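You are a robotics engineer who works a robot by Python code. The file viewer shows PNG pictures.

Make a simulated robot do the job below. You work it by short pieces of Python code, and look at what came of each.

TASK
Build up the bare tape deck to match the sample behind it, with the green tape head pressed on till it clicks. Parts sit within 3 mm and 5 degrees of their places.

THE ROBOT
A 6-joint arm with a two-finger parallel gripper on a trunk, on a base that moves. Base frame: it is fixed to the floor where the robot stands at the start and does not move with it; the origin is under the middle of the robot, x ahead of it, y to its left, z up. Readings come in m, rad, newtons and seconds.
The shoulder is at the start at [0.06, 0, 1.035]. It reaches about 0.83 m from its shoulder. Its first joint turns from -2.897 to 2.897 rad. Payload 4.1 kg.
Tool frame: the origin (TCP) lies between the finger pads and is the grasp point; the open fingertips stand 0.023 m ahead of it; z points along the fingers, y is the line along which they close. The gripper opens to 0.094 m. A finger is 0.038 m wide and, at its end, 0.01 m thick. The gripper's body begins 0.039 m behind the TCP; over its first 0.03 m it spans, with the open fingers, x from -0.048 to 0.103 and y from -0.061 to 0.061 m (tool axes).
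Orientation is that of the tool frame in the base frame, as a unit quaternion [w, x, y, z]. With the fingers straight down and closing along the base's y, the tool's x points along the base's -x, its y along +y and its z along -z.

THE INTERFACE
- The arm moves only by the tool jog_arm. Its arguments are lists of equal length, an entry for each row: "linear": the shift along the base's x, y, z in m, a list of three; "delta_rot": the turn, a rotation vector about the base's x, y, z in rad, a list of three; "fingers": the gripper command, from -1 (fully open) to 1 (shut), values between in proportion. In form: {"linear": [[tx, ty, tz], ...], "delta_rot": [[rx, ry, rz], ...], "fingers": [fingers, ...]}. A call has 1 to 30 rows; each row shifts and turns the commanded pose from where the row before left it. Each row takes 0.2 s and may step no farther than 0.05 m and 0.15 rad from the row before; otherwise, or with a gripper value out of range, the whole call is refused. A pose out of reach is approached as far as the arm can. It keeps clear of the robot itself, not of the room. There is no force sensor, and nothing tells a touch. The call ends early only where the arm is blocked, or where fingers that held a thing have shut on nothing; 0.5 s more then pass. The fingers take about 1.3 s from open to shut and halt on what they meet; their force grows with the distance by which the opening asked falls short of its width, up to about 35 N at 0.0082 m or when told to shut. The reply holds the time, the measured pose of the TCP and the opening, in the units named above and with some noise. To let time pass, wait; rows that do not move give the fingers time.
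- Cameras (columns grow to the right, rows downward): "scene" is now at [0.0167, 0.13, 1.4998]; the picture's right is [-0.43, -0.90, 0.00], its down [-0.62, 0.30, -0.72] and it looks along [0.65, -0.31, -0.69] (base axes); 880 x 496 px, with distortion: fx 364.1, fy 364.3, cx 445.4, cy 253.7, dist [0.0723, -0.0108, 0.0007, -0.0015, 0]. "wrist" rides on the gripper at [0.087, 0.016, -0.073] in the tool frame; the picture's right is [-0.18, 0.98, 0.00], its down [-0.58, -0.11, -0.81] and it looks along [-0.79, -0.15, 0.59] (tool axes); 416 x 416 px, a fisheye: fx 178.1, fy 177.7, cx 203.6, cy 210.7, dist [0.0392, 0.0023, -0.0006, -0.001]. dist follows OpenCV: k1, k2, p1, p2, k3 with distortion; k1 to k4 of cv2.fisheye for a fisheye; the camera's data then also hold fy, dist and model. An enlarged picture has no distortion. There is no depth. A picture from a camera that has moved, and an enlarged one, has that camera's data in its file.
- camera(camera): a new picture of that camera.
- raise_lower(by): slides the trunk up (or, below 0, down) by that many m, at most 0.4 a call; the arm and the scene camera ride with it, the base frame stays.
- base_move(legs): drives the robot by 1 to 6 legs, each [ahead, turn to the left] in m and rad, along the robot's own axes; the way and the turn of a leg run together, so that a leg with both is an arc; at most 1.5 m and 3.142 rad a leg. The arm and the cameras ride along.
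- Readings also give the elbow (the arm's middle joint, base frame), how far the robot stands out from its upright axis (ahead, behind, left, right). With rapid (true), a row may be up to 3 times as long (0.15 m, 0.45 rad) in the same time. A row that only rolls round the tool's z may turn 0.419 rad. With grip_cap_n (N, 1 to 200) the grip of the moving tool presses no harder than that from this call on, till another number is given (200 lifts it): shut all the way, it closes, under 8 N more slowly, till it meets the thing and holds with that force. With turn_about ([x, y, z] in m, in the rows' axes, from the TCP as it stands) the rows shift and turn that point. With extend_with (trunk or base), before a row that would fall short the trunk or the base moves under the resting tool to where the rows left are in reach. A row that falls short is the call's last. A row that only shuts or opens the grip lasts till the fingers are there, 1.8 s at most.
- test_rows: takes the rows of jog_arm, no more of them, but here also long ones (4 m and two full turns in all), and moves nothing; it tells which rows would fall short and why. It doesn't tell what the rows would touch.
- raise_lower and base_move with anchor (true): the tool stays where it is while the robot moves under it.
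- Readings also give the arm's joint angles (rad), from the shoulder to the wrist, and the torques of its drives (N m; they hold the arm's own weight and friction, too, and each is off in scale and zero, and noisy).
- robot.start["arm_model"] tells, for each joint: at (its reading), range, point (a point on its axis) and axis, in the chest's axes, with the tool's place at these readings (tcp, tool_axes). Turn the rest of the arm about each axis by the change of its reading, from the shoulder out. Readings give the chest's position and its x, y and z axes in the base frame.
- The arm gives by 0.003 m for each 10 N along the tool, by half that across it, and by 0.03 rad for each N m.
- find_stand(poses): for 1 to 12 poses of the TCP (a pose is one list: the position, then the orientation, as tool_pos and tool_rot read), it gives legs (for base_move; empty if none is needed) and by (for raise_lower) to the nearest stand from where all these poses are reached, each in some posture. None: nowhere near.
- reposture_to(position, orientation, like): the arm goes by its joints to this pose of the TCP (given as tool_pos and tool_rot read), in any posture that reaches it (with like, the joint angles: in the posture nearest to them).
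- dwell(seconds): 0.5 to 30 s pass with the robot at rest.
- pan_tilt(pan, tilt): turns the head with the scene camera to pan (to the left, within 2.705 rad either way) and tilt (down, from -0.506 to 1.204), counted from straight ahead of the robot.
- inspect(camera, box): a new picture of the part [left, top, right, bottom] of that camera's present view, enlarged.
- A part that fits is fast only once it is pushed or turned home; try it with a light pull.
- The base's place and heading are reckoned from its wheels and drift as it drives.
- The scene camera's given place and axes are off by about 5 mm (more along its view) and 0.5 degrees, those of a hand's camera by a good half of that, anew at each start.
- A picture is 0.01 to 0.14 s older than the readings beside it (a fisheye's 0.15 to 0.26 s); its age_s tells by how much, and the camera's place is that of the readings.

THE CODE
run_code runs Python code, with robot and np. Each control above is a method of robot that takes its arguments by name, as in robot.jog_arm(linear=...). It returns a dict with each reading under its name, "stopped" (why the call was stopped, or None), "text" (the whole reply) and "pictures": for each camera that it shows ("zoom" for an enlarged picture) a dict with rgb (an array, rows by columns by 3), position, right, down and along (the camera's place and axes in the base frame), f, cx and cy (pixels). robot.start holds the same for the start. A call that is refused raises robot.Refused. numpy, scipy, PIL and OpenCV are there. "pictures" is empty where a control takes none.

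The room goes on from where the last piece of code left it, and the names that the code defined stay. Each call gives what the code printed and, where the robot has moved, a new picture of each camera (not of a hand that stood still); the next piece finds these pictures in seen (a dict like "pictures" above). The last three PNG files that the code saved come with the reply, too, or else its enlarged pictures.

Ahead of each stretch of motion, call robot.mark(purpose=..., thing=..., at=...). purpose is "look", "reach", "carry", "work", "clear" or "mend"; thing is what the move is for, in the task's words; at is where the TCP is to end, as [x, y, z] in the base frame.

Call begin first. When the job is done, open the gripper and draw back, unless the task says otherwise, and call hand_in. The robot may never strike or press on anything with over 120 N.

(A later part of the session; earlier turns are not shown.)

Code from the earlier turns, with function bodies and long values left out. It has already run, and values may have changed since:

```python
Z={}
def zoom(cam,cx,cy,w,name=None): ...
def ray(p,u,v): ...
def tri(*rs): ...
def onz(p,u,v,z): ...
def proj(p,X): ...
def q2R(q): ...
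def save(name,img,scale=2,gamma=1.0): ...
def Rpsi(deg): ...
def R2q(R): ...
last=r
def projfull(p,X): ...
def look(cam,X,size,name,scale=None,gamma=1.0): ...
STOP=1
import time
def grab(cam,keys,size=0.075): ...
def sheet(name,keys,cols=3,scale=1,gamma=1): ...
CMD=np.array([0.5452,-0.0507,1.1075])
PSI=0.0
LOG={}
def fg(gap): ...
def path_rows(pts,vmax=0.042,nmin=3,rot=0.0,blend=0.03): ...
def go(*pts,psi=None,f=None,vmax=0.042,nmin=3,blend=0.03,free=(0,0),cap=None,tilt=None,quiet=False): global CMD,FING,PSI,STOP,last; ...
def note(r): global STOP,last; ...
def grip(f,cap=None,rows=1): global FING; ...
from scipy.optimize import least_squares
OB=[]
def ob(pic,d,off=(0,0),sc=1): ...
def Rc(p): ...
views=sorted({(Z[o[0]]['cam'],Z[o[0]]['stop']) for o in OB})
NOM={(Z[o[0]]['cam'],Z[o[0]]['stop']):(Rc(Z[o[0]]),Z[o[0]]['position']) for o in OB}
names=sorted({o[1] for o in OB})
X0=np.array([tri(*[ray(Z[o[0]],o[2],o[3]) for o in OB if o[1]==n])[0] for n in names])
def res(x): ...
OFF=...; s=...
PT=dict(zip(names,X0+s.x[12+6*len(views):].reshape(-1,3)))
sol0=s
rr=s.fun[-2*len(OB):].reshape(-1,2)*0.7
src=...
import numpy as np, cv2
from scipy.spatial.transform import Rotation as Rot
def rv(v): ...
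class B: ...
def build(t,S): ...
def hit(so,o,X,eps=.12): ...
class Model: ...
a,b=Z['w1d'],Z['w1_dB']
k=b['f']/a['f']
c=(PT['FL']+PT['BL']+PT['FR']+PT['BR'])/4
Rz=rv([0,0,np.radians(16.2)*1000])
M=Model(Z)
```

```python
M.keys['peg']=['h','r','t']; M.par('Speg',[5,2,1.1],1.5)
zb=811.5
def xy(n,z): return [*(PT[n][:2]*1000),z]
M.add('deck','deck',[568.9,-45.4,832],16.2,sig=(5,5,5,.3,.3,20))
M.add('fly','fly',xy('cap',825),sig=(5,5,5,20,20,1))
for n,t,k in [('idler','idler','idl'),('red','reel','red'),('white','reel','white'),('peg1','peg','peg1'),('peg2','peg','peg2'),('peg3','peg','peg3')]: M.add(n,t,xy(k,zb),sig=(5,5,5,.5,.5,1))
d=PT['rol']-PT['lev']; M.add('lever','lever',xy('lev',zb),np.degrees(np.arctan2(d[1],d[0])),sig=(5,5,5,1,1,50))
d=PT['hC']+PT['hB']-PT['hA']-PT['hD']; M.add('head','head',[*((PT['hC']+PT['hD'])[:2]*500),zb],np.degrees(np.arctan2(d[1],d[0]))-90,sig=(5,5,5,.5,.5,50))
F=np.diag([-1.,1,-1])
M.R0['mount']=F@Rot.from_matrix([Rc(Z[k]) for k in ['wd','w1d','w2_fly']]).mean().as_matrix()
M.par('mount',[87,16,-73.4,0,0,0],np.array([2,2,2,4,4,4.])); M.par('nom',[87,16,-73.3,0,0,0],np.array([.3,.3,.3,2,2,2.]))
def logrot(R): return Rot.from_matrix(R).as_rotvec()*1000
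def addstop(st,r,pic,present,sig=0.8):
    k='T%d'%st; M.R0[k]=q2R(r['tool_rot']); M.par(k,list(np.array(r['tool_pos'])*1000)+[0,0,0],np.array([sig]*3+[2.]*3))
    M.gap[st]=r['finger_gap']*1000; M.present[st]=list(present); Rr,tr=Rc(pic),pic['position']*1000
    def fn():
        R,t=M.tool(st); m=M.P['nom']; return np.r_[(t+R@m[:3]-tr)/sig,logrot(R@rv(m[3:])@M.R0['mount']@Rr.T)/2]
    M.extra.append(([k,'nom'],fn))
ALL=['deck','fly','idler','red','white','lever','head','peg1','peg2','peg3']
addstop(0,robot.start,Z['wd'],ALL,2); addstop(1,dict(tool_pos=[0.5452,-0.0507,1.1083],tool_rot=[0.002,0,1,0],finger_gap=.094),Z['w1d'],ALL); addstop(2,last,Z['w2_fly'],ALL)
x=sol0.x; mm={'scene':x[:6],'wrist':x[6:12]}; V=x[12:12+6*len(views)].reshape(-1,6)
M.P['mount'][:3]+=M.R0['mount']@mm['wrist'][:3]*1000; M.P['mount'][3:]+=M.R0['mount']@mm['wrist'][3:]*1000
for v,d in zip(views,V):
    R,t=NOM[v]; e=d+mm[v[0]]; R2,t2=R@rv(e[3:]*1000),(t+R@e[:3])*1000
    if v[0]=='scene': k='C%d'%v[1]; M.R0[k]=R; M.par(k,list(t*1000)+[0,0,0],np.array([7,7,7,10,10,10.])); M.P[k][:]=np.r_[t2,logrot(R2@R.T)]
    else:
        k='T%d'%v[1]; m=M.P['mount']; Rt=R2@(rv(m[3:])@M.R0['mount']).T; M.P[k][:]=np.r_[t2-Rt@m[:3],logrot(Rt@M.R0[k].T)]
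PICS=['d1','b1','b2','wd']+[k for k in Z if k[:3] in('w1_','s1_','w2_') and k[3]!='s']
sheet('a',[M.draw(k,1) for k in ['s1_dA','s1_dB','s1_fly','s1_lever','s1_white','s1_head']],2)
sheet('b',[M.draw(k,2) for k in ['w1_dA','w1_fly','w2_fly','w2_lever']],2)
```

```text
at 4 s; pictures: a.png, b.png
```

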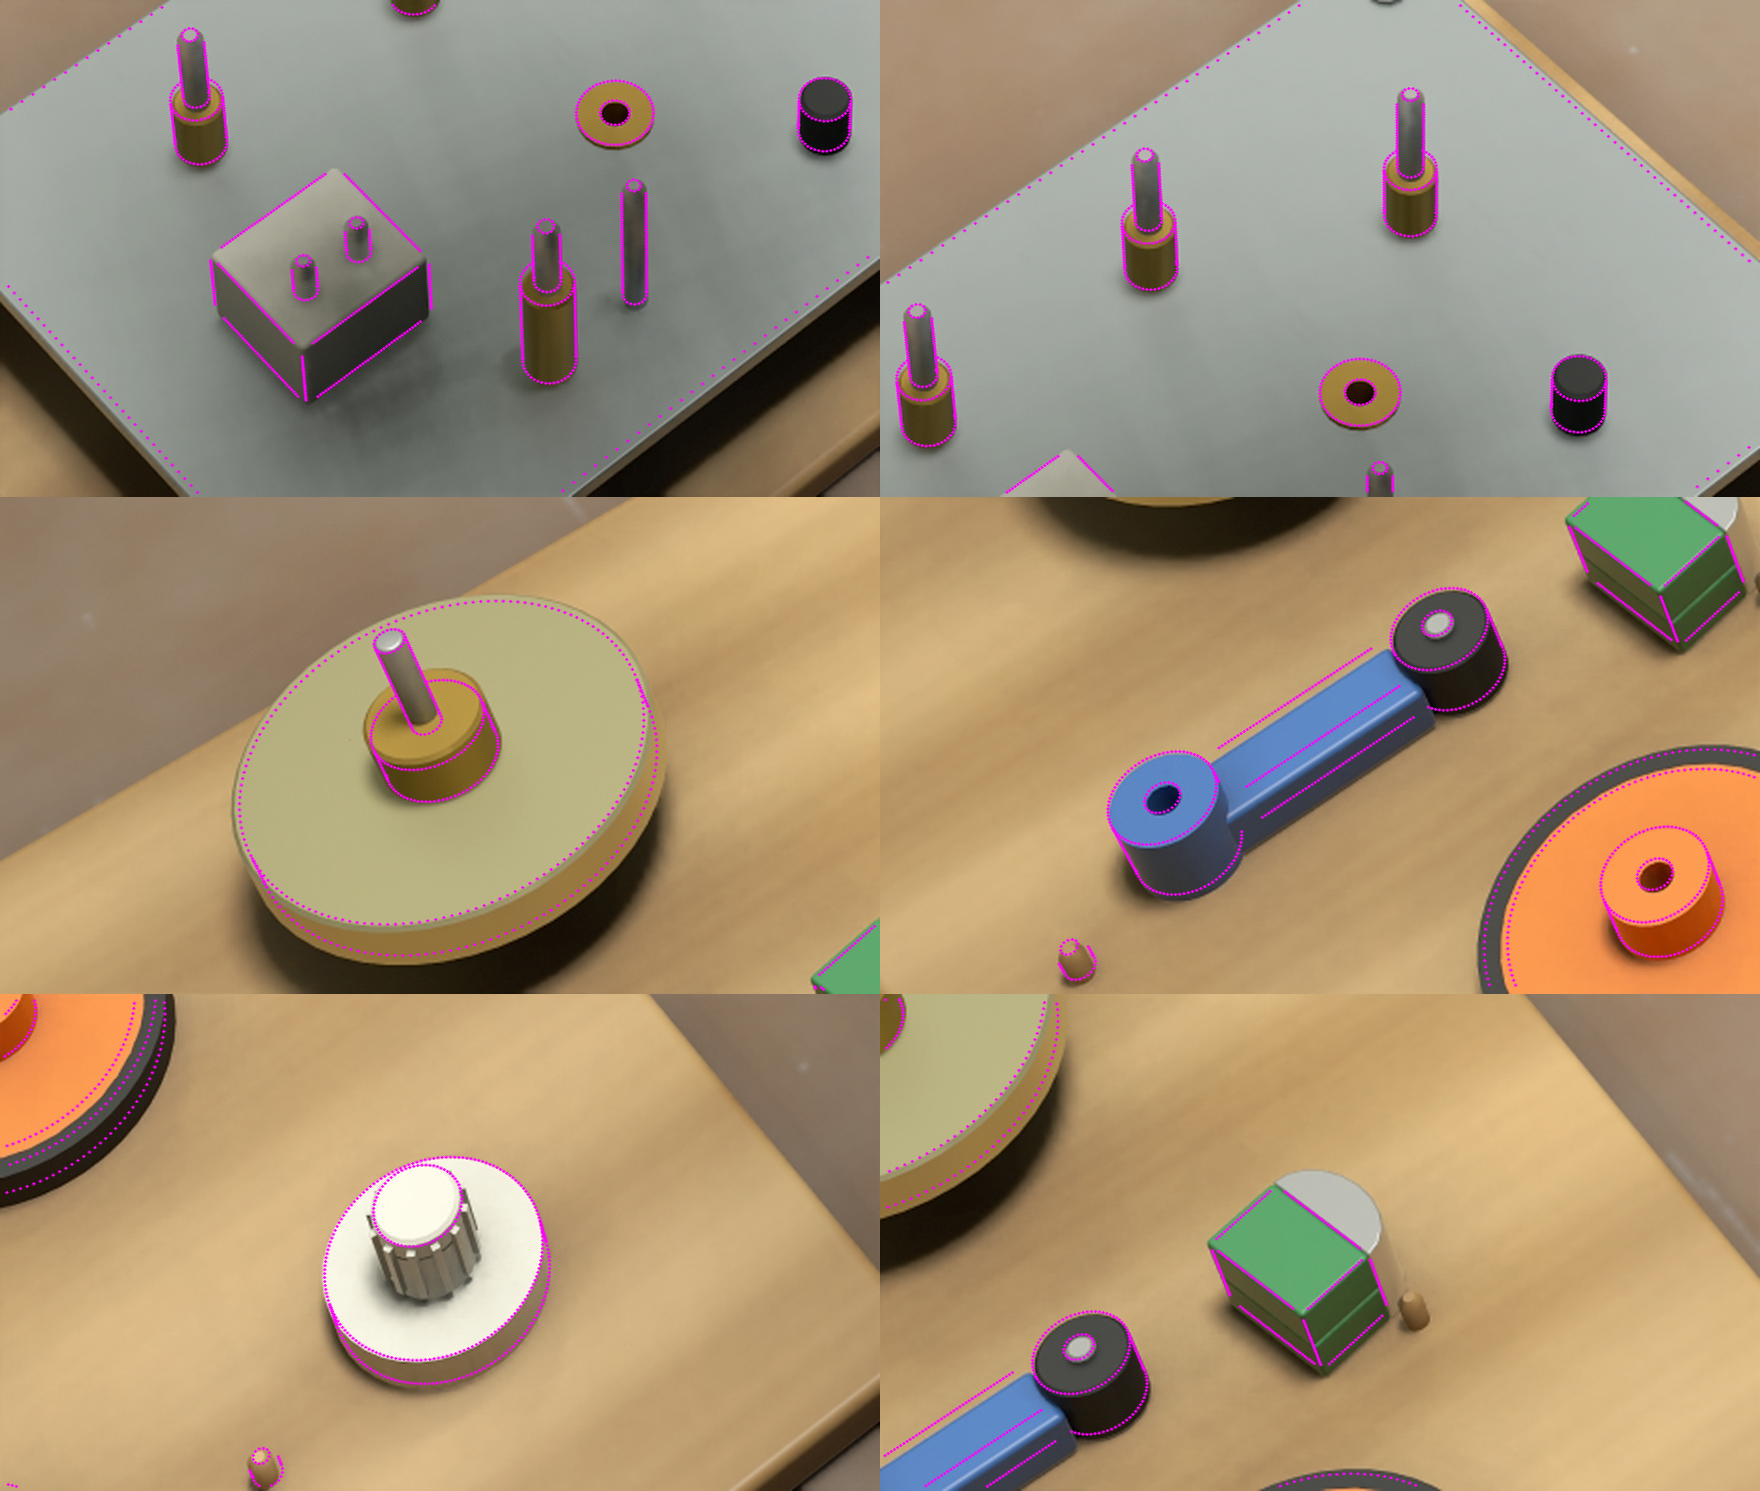

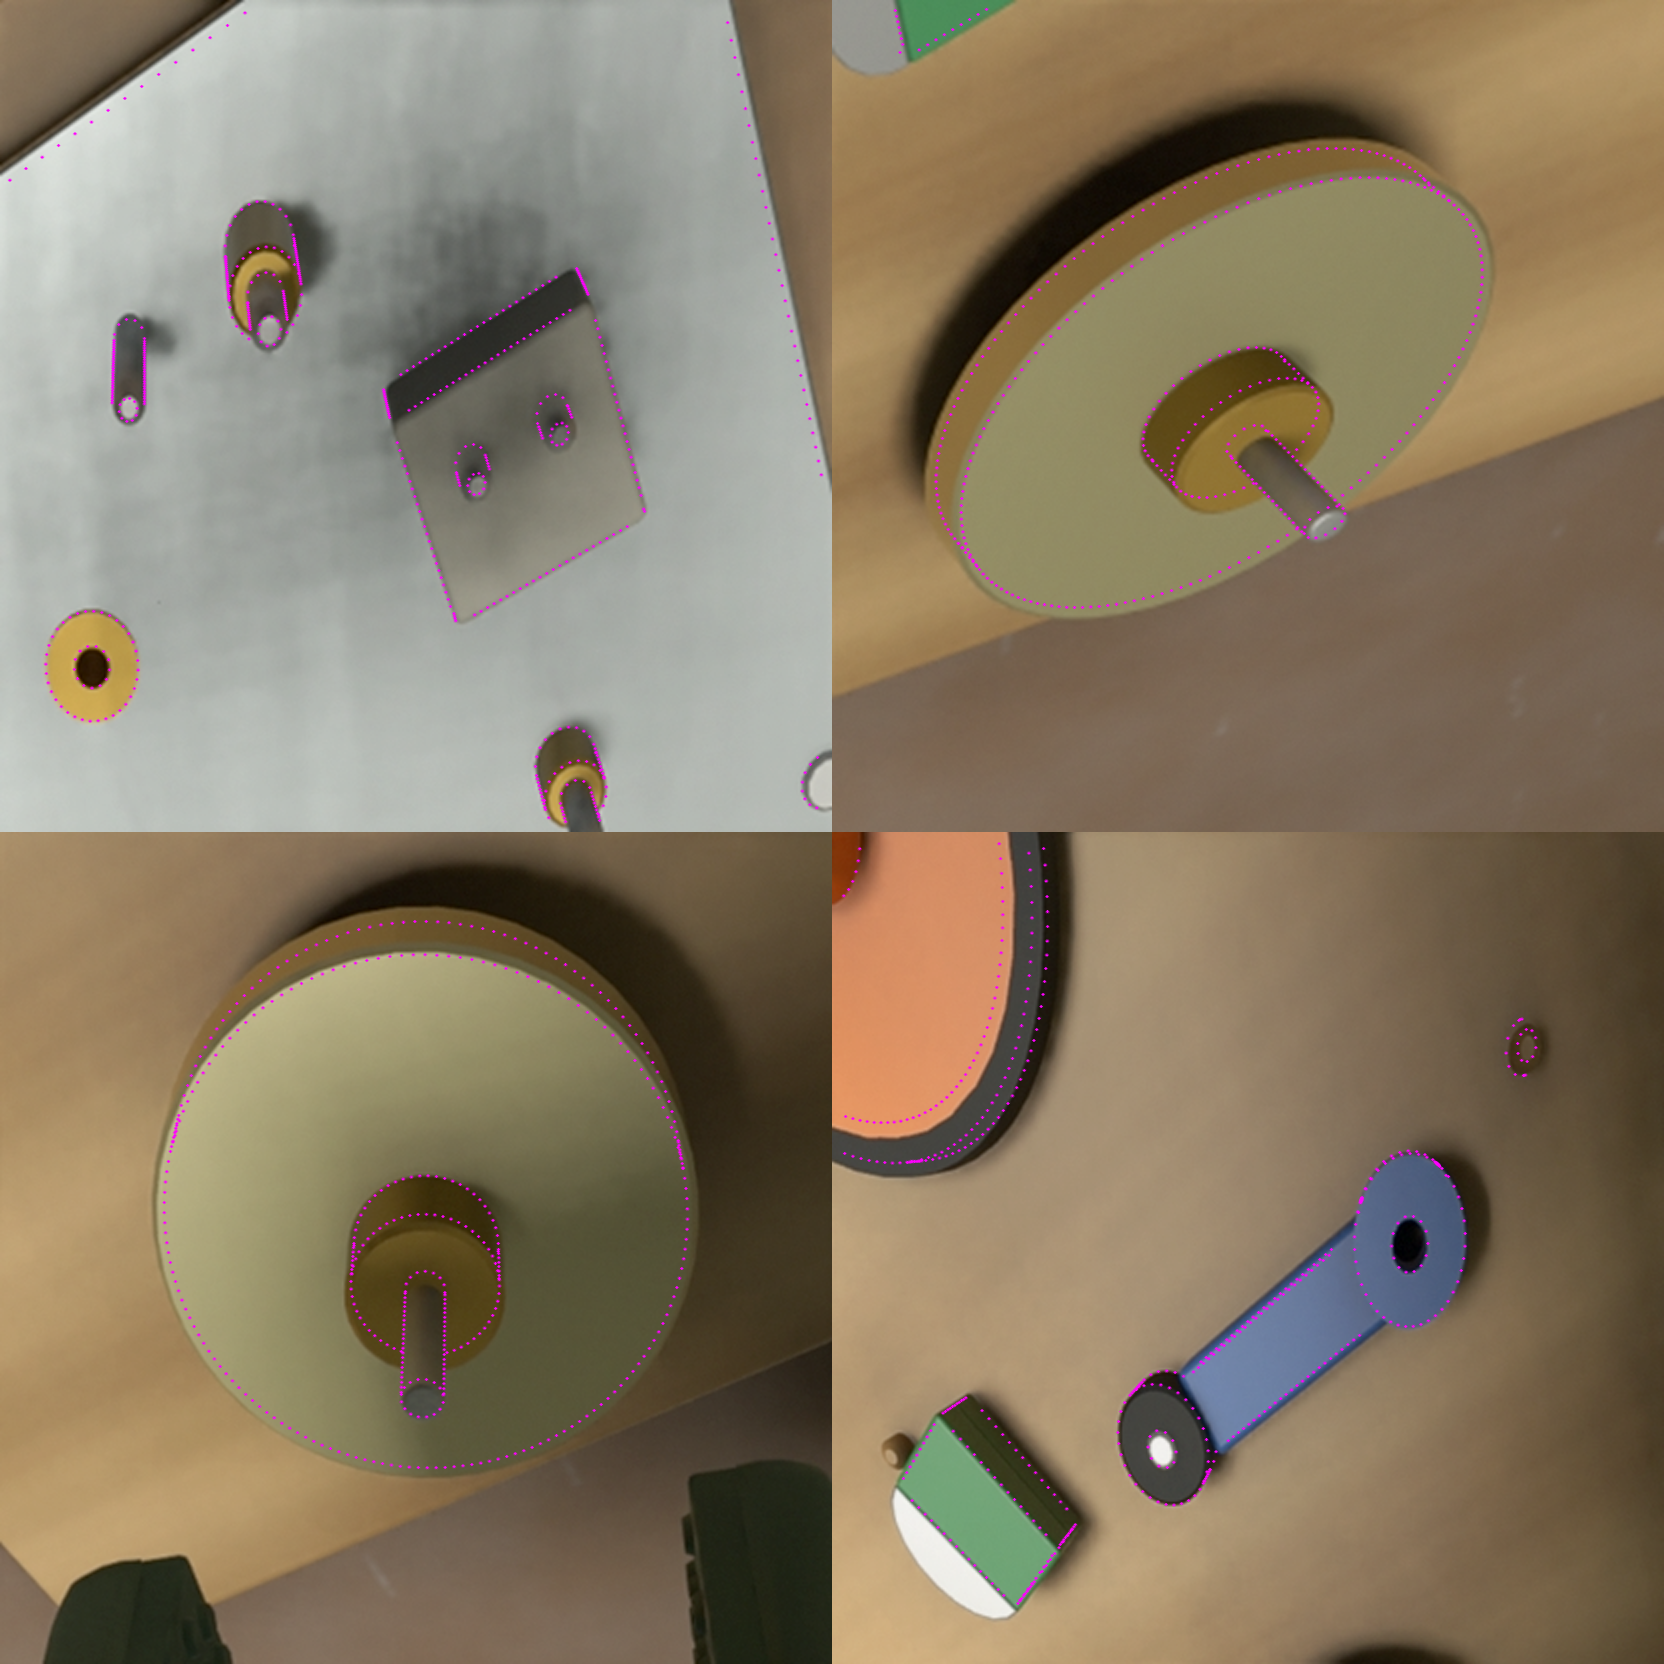

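```python
def setS(t,sig=None,**k):
    for a,v in k.items():
        i=M.keys[t].index(a); M.P['S'+t][i]=v; M.prior['S'+t][0][i]=v
        if sig: M.prior['S'+t][1][i]=sig
setS('fly',dr=28,hh=18,hr=8); setS('idler',dr=25,**{'or':22}); setS('lever',a0=0,ah=8); setS('deck',px=55,py=76,Lc=22); setS('head',w=10)
p4=tri(M.ray(Z['s1_head'],1411-880,1297-994),M.ray(Z['w2_lever'],(892-832)/2,(1454-832)/2))[0]; print(p4)
M.add('peg4','peg',[p4[0],p4[1],zb],sig=(5,5,5,.5,.5,1)); ALL.append('peg4')
for st in M.present: M.present[st].append('peg4')
def refit(pics,rngs=(.9,.6,.4,.3),free=None,only=None,it=2):
    for g in rngs:
        for k in pics: M.measure(k,g,only=only)
        M.solve(free,it=it,c=max(1,g/.3))
def show(*ks):
    for k in ks:
        if k[0]=='S': print(k,{a:round(float(b),2) for a,b in M.S(k[1:]).items()})
        else: print(k,np.round(M.P[k],2),'sd',np.round(M.sd[k],2) if k in M.sd else '')
t0=time.time(); refit(PICS); print(time.time()-t0)
show(*M.P)
print({k:round(float(np.median(np.abs(M.res(k)))),2) for k in M.M if len(M.M[k]['I'])>100})
sheet('b',[M.draw(k,2) for k in ['w1_dB','w1_fly','w2_fly','w2_lever']],2)
```

```text
[624.8811 155.097  815.3135]
6.707665205001831
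Sdeck {'sx': 47.06, 'sy': 68.02, 'sh': 1.52, 'sr': 3.23, 'px': 54.96, 'py': 76.0, 'bx': -8.7, 'by': -14.26, 'bh': 0.56, 'bi': 2.2, 'bo': 6.03, 'Wx': 29.52, 'Wy': 37.3, 'Wh': 28.6, 'Rx': 29.56, 'Ry': -5.38, 'Rh': 28.61, 'Ox': 10.99, 'Oy': -41.65, 'Oh': 30.6, 'Lx': -35.92, 'Ly': 21.98, 'Lh': 35.75, 'Lc': 22.03, 'ch': 11.51, 'cr': 3.99, 'pr': 2.02, 'tr': 1.08, 'Sx': -35.84, 'Sy': 5.16, 'Sh': 29.84, 'Sr': 1.82, 'St': 0.9, 'Mx': -32.82, 'My': -36.44, 'M0': 0.15, 'Mh': 9.77, 'Mr': 4.01, 'kx0': -17.61, 'kx1': 4.38, 'ky': 42.04, 'kw': 11.96, 'kh': 14.85, 'Hx': -9.73, 'Hy': 42.12, 'Hd': 5.04, 'Hh': 22.78, 'Hr': 1.79, 'Ht': 0.93}
Sfly {'dh': 9.17, 'dr': 28.05, 'hh': 18.69, 'hr': 8.04, 'ch': 35.87, 'cr': 2.0}
Sidler {'dh': 7.94, 'dr': 25.15, 'hh': 16.97, 'hr': 7.05, 'ho': 2.21, 'or': 22.12}
Sreel {'dh': 8.03, 'dr': 15.09, 'hh': 23.84, 'hr': 6.04}
Slever {'hh': 14.07, 'hr': 7.05, 'ho': 2.2, 'L': 40.54, 'r0': 0.49, 'rh': 11.84, 'rr': 6.53, 'ch': 13.01, 'cr': 1.98, 'aw': 4.32, 'a0': 1.56, 'ah': 9.33}
Shead {'d': 12.12, 'w': 9.89, 'h': 15.93, 'nx': -3.0, 'nr': 9.0}
Speg {'h': 5.96, 'r': 1.74, 't': 0.79}
Ideck [567.82 -45.46 831.38  -0.12  -0.04 280.34] sd [1.24 1.23 1.2  0.28 0.29 2.01]
Ifly [690.48 216.08 825.07  -0.48   7.69   0.  ] sd [1.23 1.23 1.2  0.94 1.56 1.  ]
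Iidler [576.55 178.75 810.81  -0.07   0.2   -0.  ] sd [1.19 1.18 1.21 0.46 0.47 1.  ]
Ired [493.39 200.36 810.77  -0.04   0.    -0.  ] sd [1.19 1.19 1.21 0.49 0.49 1.  ]
Iwhite [513.8  130.83 810.81   0.01  -0.08   0.  ] sd [1.18 1.18 1.21 0.48 0.49 1.  ]
Ipeg1 [606.77 252.66 810.64  -0.     0.     0.  ] sd [1.21 1.21 1.21 0.5  0.5  1.  ]
Ipeg2 [553.76 218.44 810.81   0.    -0.    -0.  ] sd [1.19 1.19 1.21 0.5  0.5  1.  ]
Ipeg3 [497.24 160.22 810.87   0.     0.     0.  ] sd [1.18 1.18 1.21 0.5  0.5  1.  ]
Ilever [  618.53   236.35   810.61     0.1     -0.57 -1267.57] sd [1.21 1.2  1.21 0.88 0.91 2.05]
Ihead [  635.14   162.79   810.76     0.31    -0.02 -1081.71] sd [1.2  1.2  1.21 0.47 0.48 2.27]
mount [ 85.62  15.4  -73.55   1.2    5.94   5.99] sd [1.21 1.21 1.23 1.19 1.27 2.1 ]
nom [ 86.96  16.03 -73.38   0.34   0.79   0.08] sd [0.28 0.28 0.28 1.25 1.25 1.25]
T0 [ 423.4   -50.15 1108.43   -0.74    0.4    -0.54] sd [0.68 0.66 0.58 1.32 1.38 1.13]
T1 [ 546.92  -50.92 1107.55    0.22    1.68   -0.08] sd [0.49 0.49 0.45 1.14 1.18 1.04]
T2 [694.54 219.8  915.44  -0.11   0.75  -1.06] sd [0.52 0.52 0.45 1.21 1.26 1.05]
C0 [   9.68  133.9  1506.01   -5.16    3.32   -3.37] sd [1.57 1.59 1.61 0.44 0.64 1.98]
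C1 [ 129.38  132.54 1505.8    -4.24    2.78   -3.23] sd [1.44 1.44 1.59 0.41 0.61 1.98]
Ipeg4 [624.45 155.1  810.7   -0.01  -0.    -0.  ] sd [1.2  1.19 1.21 0.5  0.5  1.  ]
{('d1', 'deck'): 0.21, ('b1', 'fly'): 0.27, ('b1', 'idler'): 0.18, ('b1', 'lever'): 0.13, ('b1', 'head'): 0.13, ('b2', 'idler'): 0.2, ('b2', 'red'): 0.18, ('b2', 'white'): 0.19, ('wd', 'deck'): 0.21, ('w1_FL', 'deck'): 0.53, ('w1_BL', 'deck'): 0.18, ('w1_FR', 'deck'): 0.21, ('w1_BR', 'deck'): 0.18, ('w1_dA', 'deck'): 0.3, ('w1_dB', 'deck'): 0.18, ('w1_dC', 'deck'): 0.25, ('w1_white', 'idler'): 0.12, ('w1_white', 'white'): 0.14, ('w1_idler', 'idler'): 0.14, ('w1_idler', 'lever'): 0.31, ('w1_lever', 'idler'): 0.17, ('w1_lever', 'lever'): 0.12, ('w1_head', 'head'): 0.31, ('w1_fly', 'fly'): 0.34, ('s1_FL', 'deck'): 0.63, ('s1_BL', 'deck'): 0.29, ('s1_FR', 'deck'): 0.34, ('s1_BR', 'deck'): 0.29, ('s1_dA', 'deck'): 0.24, ('s1_dB', 'deck'): 0.26, ('s1_dC', 'deck'): 0.27, ('s1_red', 'red'): 0.24, ('s1_white', 'idler'): 0.14, ('s1_white', 'white'): 0.17, ('s1_idler', 'idler'): 0.2, ('s1_idler', 'lever'): 0.17, ('s1_lever', 'idler'): 0.34, ('s1_lever', 'lever'): 0.22, ('s1_lever', 'head'): 0.19, ('s1_head', 'lever'): 0.21, ('s1_head', 'head'): 0.21, ('s1_fly', 'fly'): 0.41, ('w2_lever', 'idler'): 0.19, ('w2_lever', 'lever'): 0.18, ('w2_lever', 'head'): 0.23, ('w2_head', 'lever'): 0.14, ('w2_head', 'head'): 0.27, ('w2_fly', 'fly'): 0.29, ('w2_fly2', 'fly'): 0.29}
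at 4 s; pictures: b.png
```

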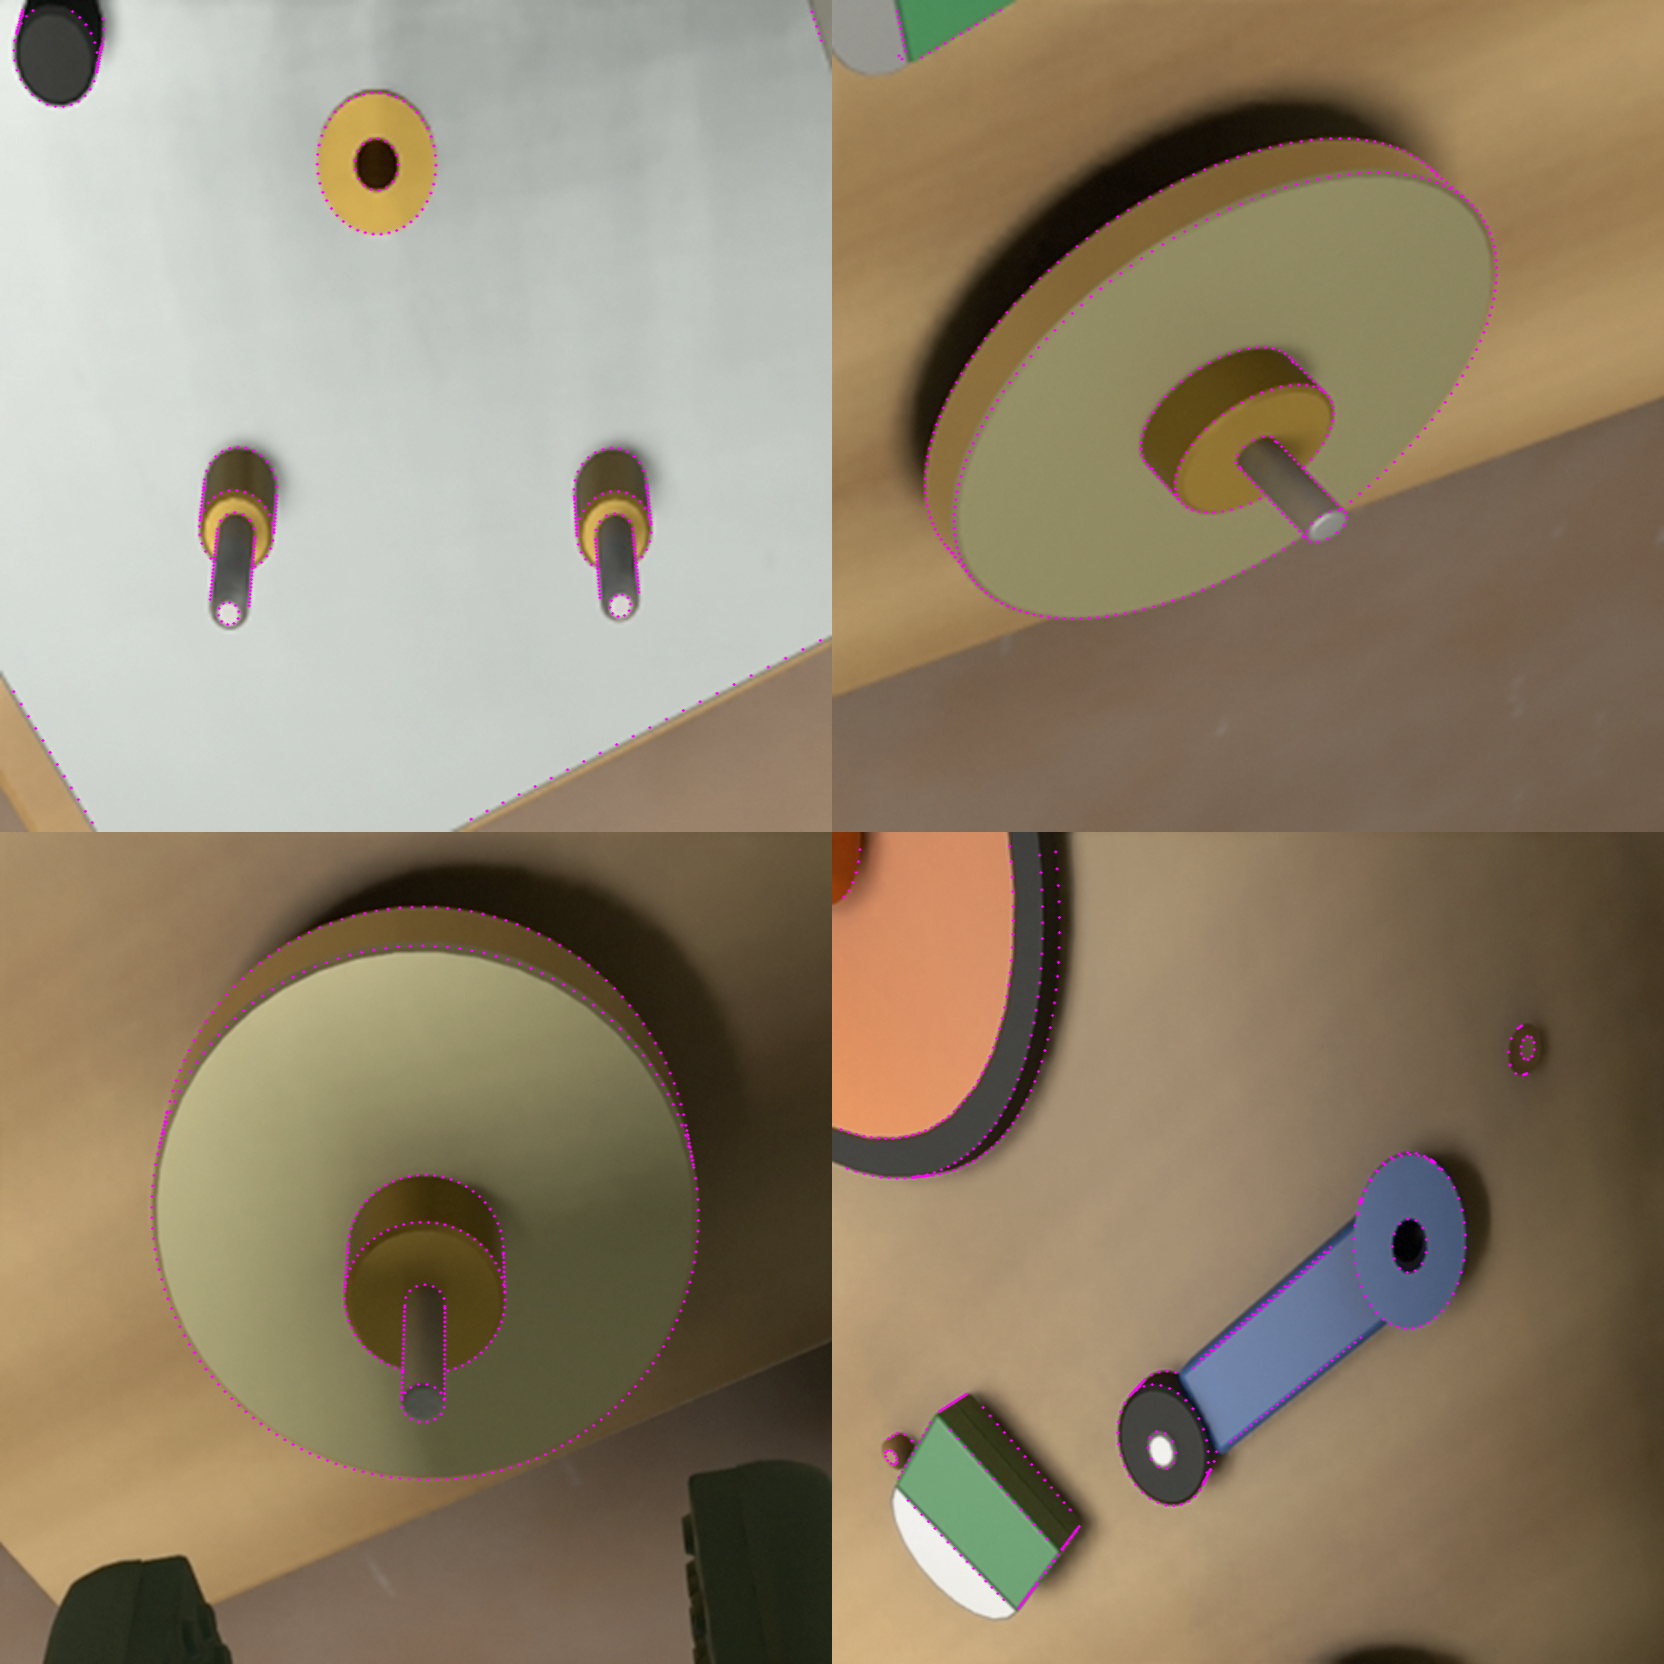

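```python
def toolcam(): m=M.P['mount']; return rv(m[3:])@M.R0['mount'],m[:3]
def uvt(p,X):
    R,t=toolcam(); c=(np.asarray(X,float)-t)@R
    return np.stack([p['cx']-.5+p['f']*c[...,0]/c[...,2],p['cy']-.5+p['f']*c[...,1]/c[...,2]],-1)
def drawpads(p,gap,scale=2,gamma=.45):
    im=cv2.resize((255*(p['rgb']/255.)**gamma).astype(np.uint8),None,fx=scale,fy=scale,interpolation=cv2.INTER_CUBIC)
    for j in (1,-1):
        c=np.array([[19,j*gap/2,-23],[19,j*gap/2,23],[-19,j*gap/2,23],[-19,j*gap/2,-23],[19,j*gap/2,-23]]); segs=list(zip(c[:-1],c[1:]))+[(c[1],c[1]+[0,10*j,0])]
        for a,b in segs:
            for u in uvt(p,np.linspace(a,b,int(np.linalg.norm(a-b))+1)): cv2.circle(im,tuple(np.round(((u+.5)*scale-.5)*16).astype(int).tolist()),16,(255,0,255),-1,cv2.LINE_AA,4)
    return im
for n,(u,v) in dict(f2L=(163,203),f2R=(246,197)).items():
    Z[n]=zoom('wrist',u,v,95); Z[n].update(cam='wrist',stop=2)
sheet('a',[drawpads(Z['fL'],94),drawpads(Z['fR'],94),drawpads(Z['f2L'],35.9),drawpads(Z['f2R'],35.9)],2)
```

```text
at 4 s; pictures: a.png
```

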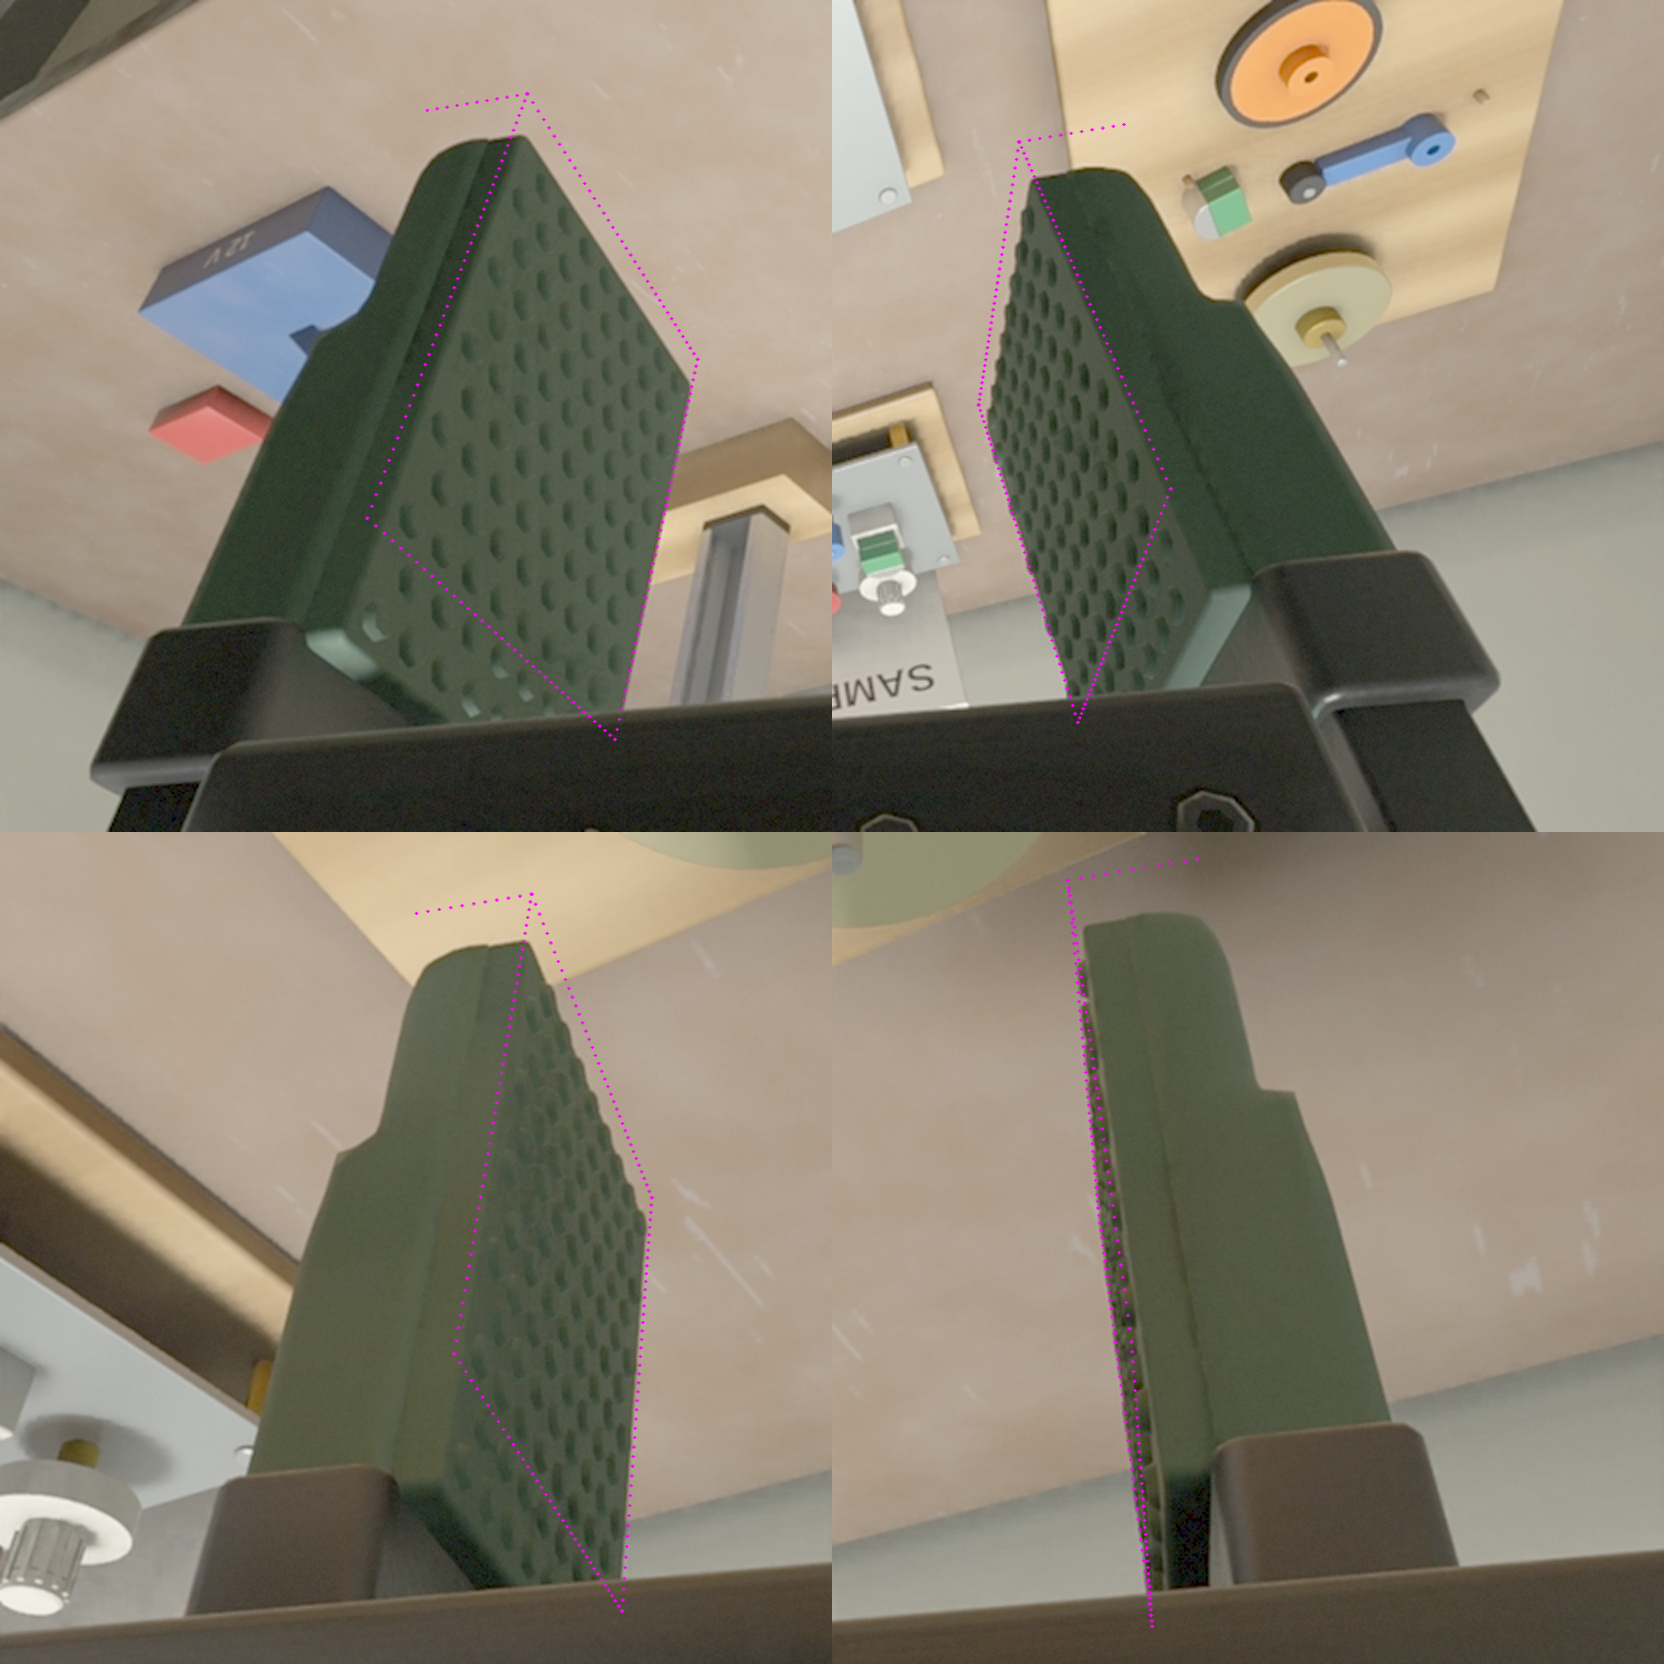

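```python
FO=[('fL',-1,94,'n',526,135),('fR',1,94,'n',1031-832,179),('f2L',-1,35.9,'n',528,940-832),('f2R',1,35.9,'n',1084-832,925-832),
('fL',-1,94,'f',691,386),('fR',1,94,'f',988-832,418),('f2L',-1,35.9,'f',646,1217-832),
('fL',-1,94,'t',338,630),('fR',1,94,'t',1212-832,590),('f2L',-1,35.9,'t',440,1485-832),('f2R',1,35.9,'t',1165-832,1472-832)]
def fr(x):
    o=[]
    for pn,j,g,k,u,v in FO:
        i='nft'.index(k); X=[x[2*i],x[6]+j*(g/2+x[7]),x[2*i+1]]
        o+=list(uvt(Z[pn],X)-((np.array([u,v])+.5)/2-.5))
    return np.array(o)
s=least_squares(fr,[19,23,-19,23,19,-30,0,0]); print(s.x,s.fun)
# finger as seen by the scene camera at the start
R,t=M.tool(0); p=Z['fS']; im=(255*(p['rgb']/255.)**.5).astype(np.uint8)
x=s.x
for X in [[x[0],47+x[6]+x[7],x[1]],[x[4],47+x[6]+x[7],x[5]],[x[2],57+x[6],x[3]],[x[0],57+x[6],x[1]]]:
    u=M.uv(p,(R@np.array(X)+t)[None])[0][0]; cv2.circle(im,tuple(int(round(a)) for a in u),2,(255,0,255),-1)
save('a',im,1.5)
```

```text
[ 16.5922  20.1873 -19.8131  20.6691  16.8654 -30.9091   0.1005   0.7886] [-0.102   0.1907  0.2025 -1.0266  0.5731  0.2744  0.0882  0.289  -0.0616 -3.027   0.3573  1.4002 -0.1715  1.6307  0.9341  1.8126  0.4018 -0.043  -1.046
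 -1.5954 -0.6557  0.0796]
at 4 s; pictures: a.png
```

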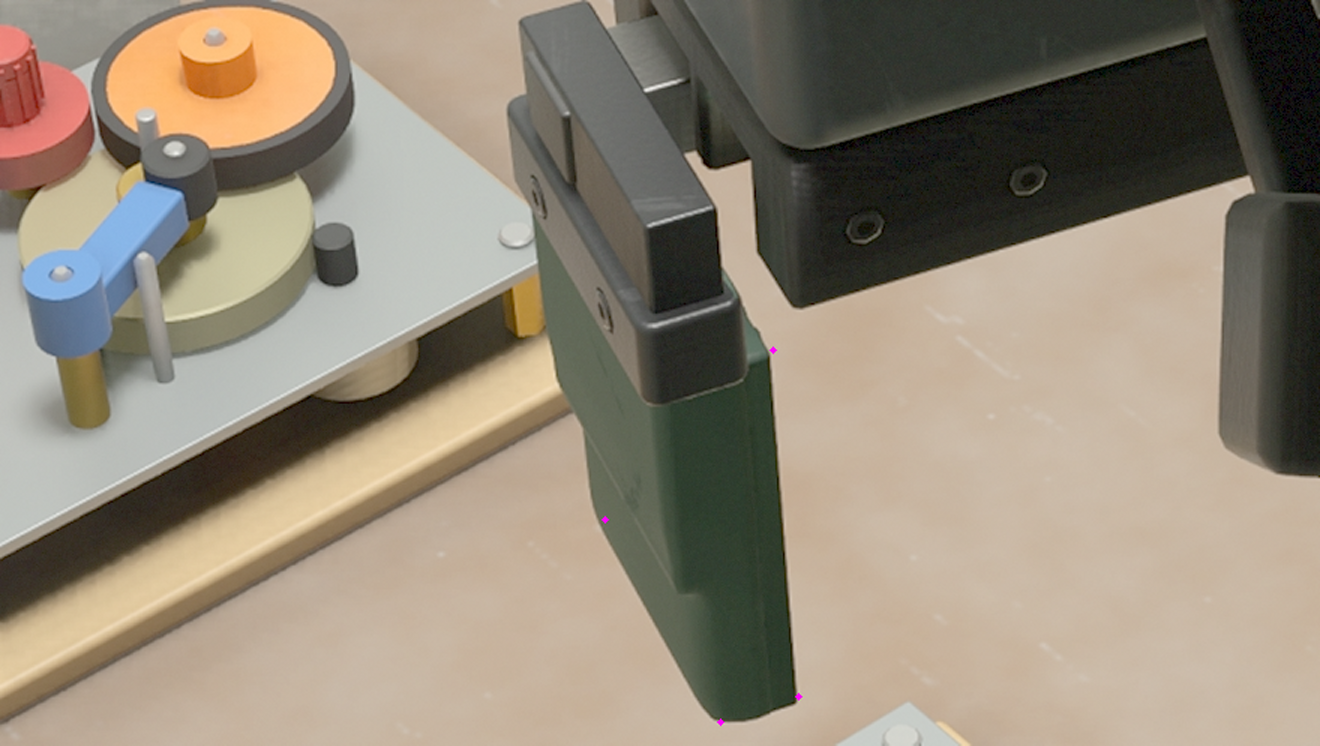

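```python
Rm,tm=toolcam(); FC=(np.array([-1.55,0.1,20.4])-tm)@Rm
def fcn():
    R,t=toolcam(); return (R@FC+t-np.array([0,0,22]))/np.array([.4,.15,.7])
M.extra.append((['mount'],fcn)); M.solve(it=3); show('mount','Ifly','T2','Ideck')
TILES=[(208,62,84),(132,84,84),(284,84,84),(204,135,90),(120,160,90),(292,160,90),(204,205,80)]
def shots(tiles=TILES):
    names=[]
    for i,(u,v,w) in enumerate(tiles):
        n=f'w{STOP}_t{i}'; Z[n]=zoom('wrist',u,v,w); Z[n].update(cam='wrist',stop=STOP); names.append(n)
    return names
LASTOBS=2
def obs(present,free=(),extra=(),rngs=(1.5,1.0,.6,.4,.3)):
    global LASTOBS
    pics=shots(TILES+list(extra)); addstop(STOP,last,Z[pics[0]],present); k='T%d'%STOP
    pred=M.P['T%d'%LASTOBS][:3]+1000*(CMD-LOG[LASTOBS]['cmd'])
    M.solve([k],it=2)
    if np.linalg.norm(pred-M.P[k][:3])<3: M.P[k][:3]=.6*pred+.4*M.P[k][:3]
    refit(pics,rngs,[k]+list(free)); LASTOBS=STOP; PICS.extend(pics)
    R,t=M.tool(STOP); print('tool',t.round(2),'minus predicted',(t-pred).round(2),'minus cmd',(t-1000*CMD).round(2),'rot',logrot(R@Rpsi(PSI).T).round(1),'sd',M.sd[k].round(2))
    print({(q[0][-2:],q[1]):(len(M.M[q]['I']),round(float(np.median(np.abs(M.res(q)))),2)) for q in M.M if q[0] in pics})
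    show(*free); return pics
def tocmd(X): return LOG[LASTOBS]['cmd']+(np.array(X,float)-M.P['T%d'%LASTOBS][:3])/1000
Rf,tf=M.ipose('fly'); tgt=tf+Rf@[0,0,14]; tgt[2]=tf[2]+9.2+1.8+23
c=tocmd(tgt); print(tgt,c)
robot.mark(purpose='reach',thing='flywheel',at=(tgt/1000).tolist())
go(c,f=fg(0.026),vmax=0.02)
grip(1,cap=30)
pics=obs(ALL,['Ifly'],extra=[(204,170,120)]) if False else None
M.add('flyG','fly',M.P['Ifly'][:3],sig=(3,3,3,30,30,1))
pics=obs([a if a!='fly' else 'flyG' for a in ALL],['IflyG'],extra=[(204,170,110)])
sheet('a',[M.draw(k,1) for k in pics],4); save('b',M.draw(pics[-1],2),1)
```

```text
mount [ 87.    15.3  -72.35   1.11   6.07   6.16] sd [0.4  0.26 0.62 1.19 1.27 2.08]
Ifly [689.21 215.94 824.09  -0.45   5.73   0.  ] sd [0.67 0.51 0.8  0.93 1.6  1.  ]
T2 [694.66 219.73 915.56  -0.01   0.7   -1.02] sd [0.5  0.51 0.44 1.21 1.27 1.05]
Ideck [566.49 -45.5  830.36  -0.12  -0.04 280.37] sd [0.61 0.5  0.79 0.28 0.29 1.98]
[689.2893 215.945  858.0854] [0.6876 0.2152 0.8575]
stop 3 t=5.8 stopped=None cmd=[0.6876 0.2152 0.8575] err_mm=[ 1.9681  0.489  -1.1245] rot_err=[0.    0.002 0.004] gap=0.0257 chest=[0.1194, 0.0, 1.0347]
   torques [-0.56, -21.23, -0.66, -7.23, 0.05, -0.01, 0.13]
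stop 4 t=6.8 stopped=None cmd=[0.6876 0.2152 0.8575] err_mm=[1.0681 0.989  0.2755] rot_err=[0.    0.002 0.004] gap=0.0151 chest=[0.1194, -0.0001, 1.0347]
   torques [-0.74, -20.77, -0.61, -6.58, 0.09, -0.02, 0.07]
tool [689.33 216.18 856.72] minus predicted [ 0.04  0.23 -1.37] minus cmd [ 1.69  0.97 -0.8 ] rot [0.5 0.9 1.1] sd [0.04 0.04 0.08 1.05 0.97 0.31]
{('t0', 'lever'): (277, 0.18), ('t0', 'peg1'): (6, 0.15), ('t1', 'idler'): (151, 0.16), ('t1', 'lever'): (145, 0.2), ('t1', 'head'): (107, 0.18), ('t1', 'peg4'): (15, 0.12), ('t2', 'lever'): (24, 0.07), ('t2', 'peg1'): (9, 0.37), ('t3', 'flyG'): (166, 0.42), ('t3', 'lever'): (67, 0.18), ('t4', 'lever'): (52, 0.15), ('t4', 'head'): (118, 0.39), ('t4', 'peg4'): (4, 0.26), ('t6', 'flyG'): (159, 0.15), ('t7', 'flyG'): (245, 0.29)}
IflyG [689.33 215.95 824.16  -3.23  -6.45   0.  ] sd [0.06 0.04 0.15 1.85 5.66 1.  ]
at 7 s; pictures: scene, wrist, a.png, b.png
```

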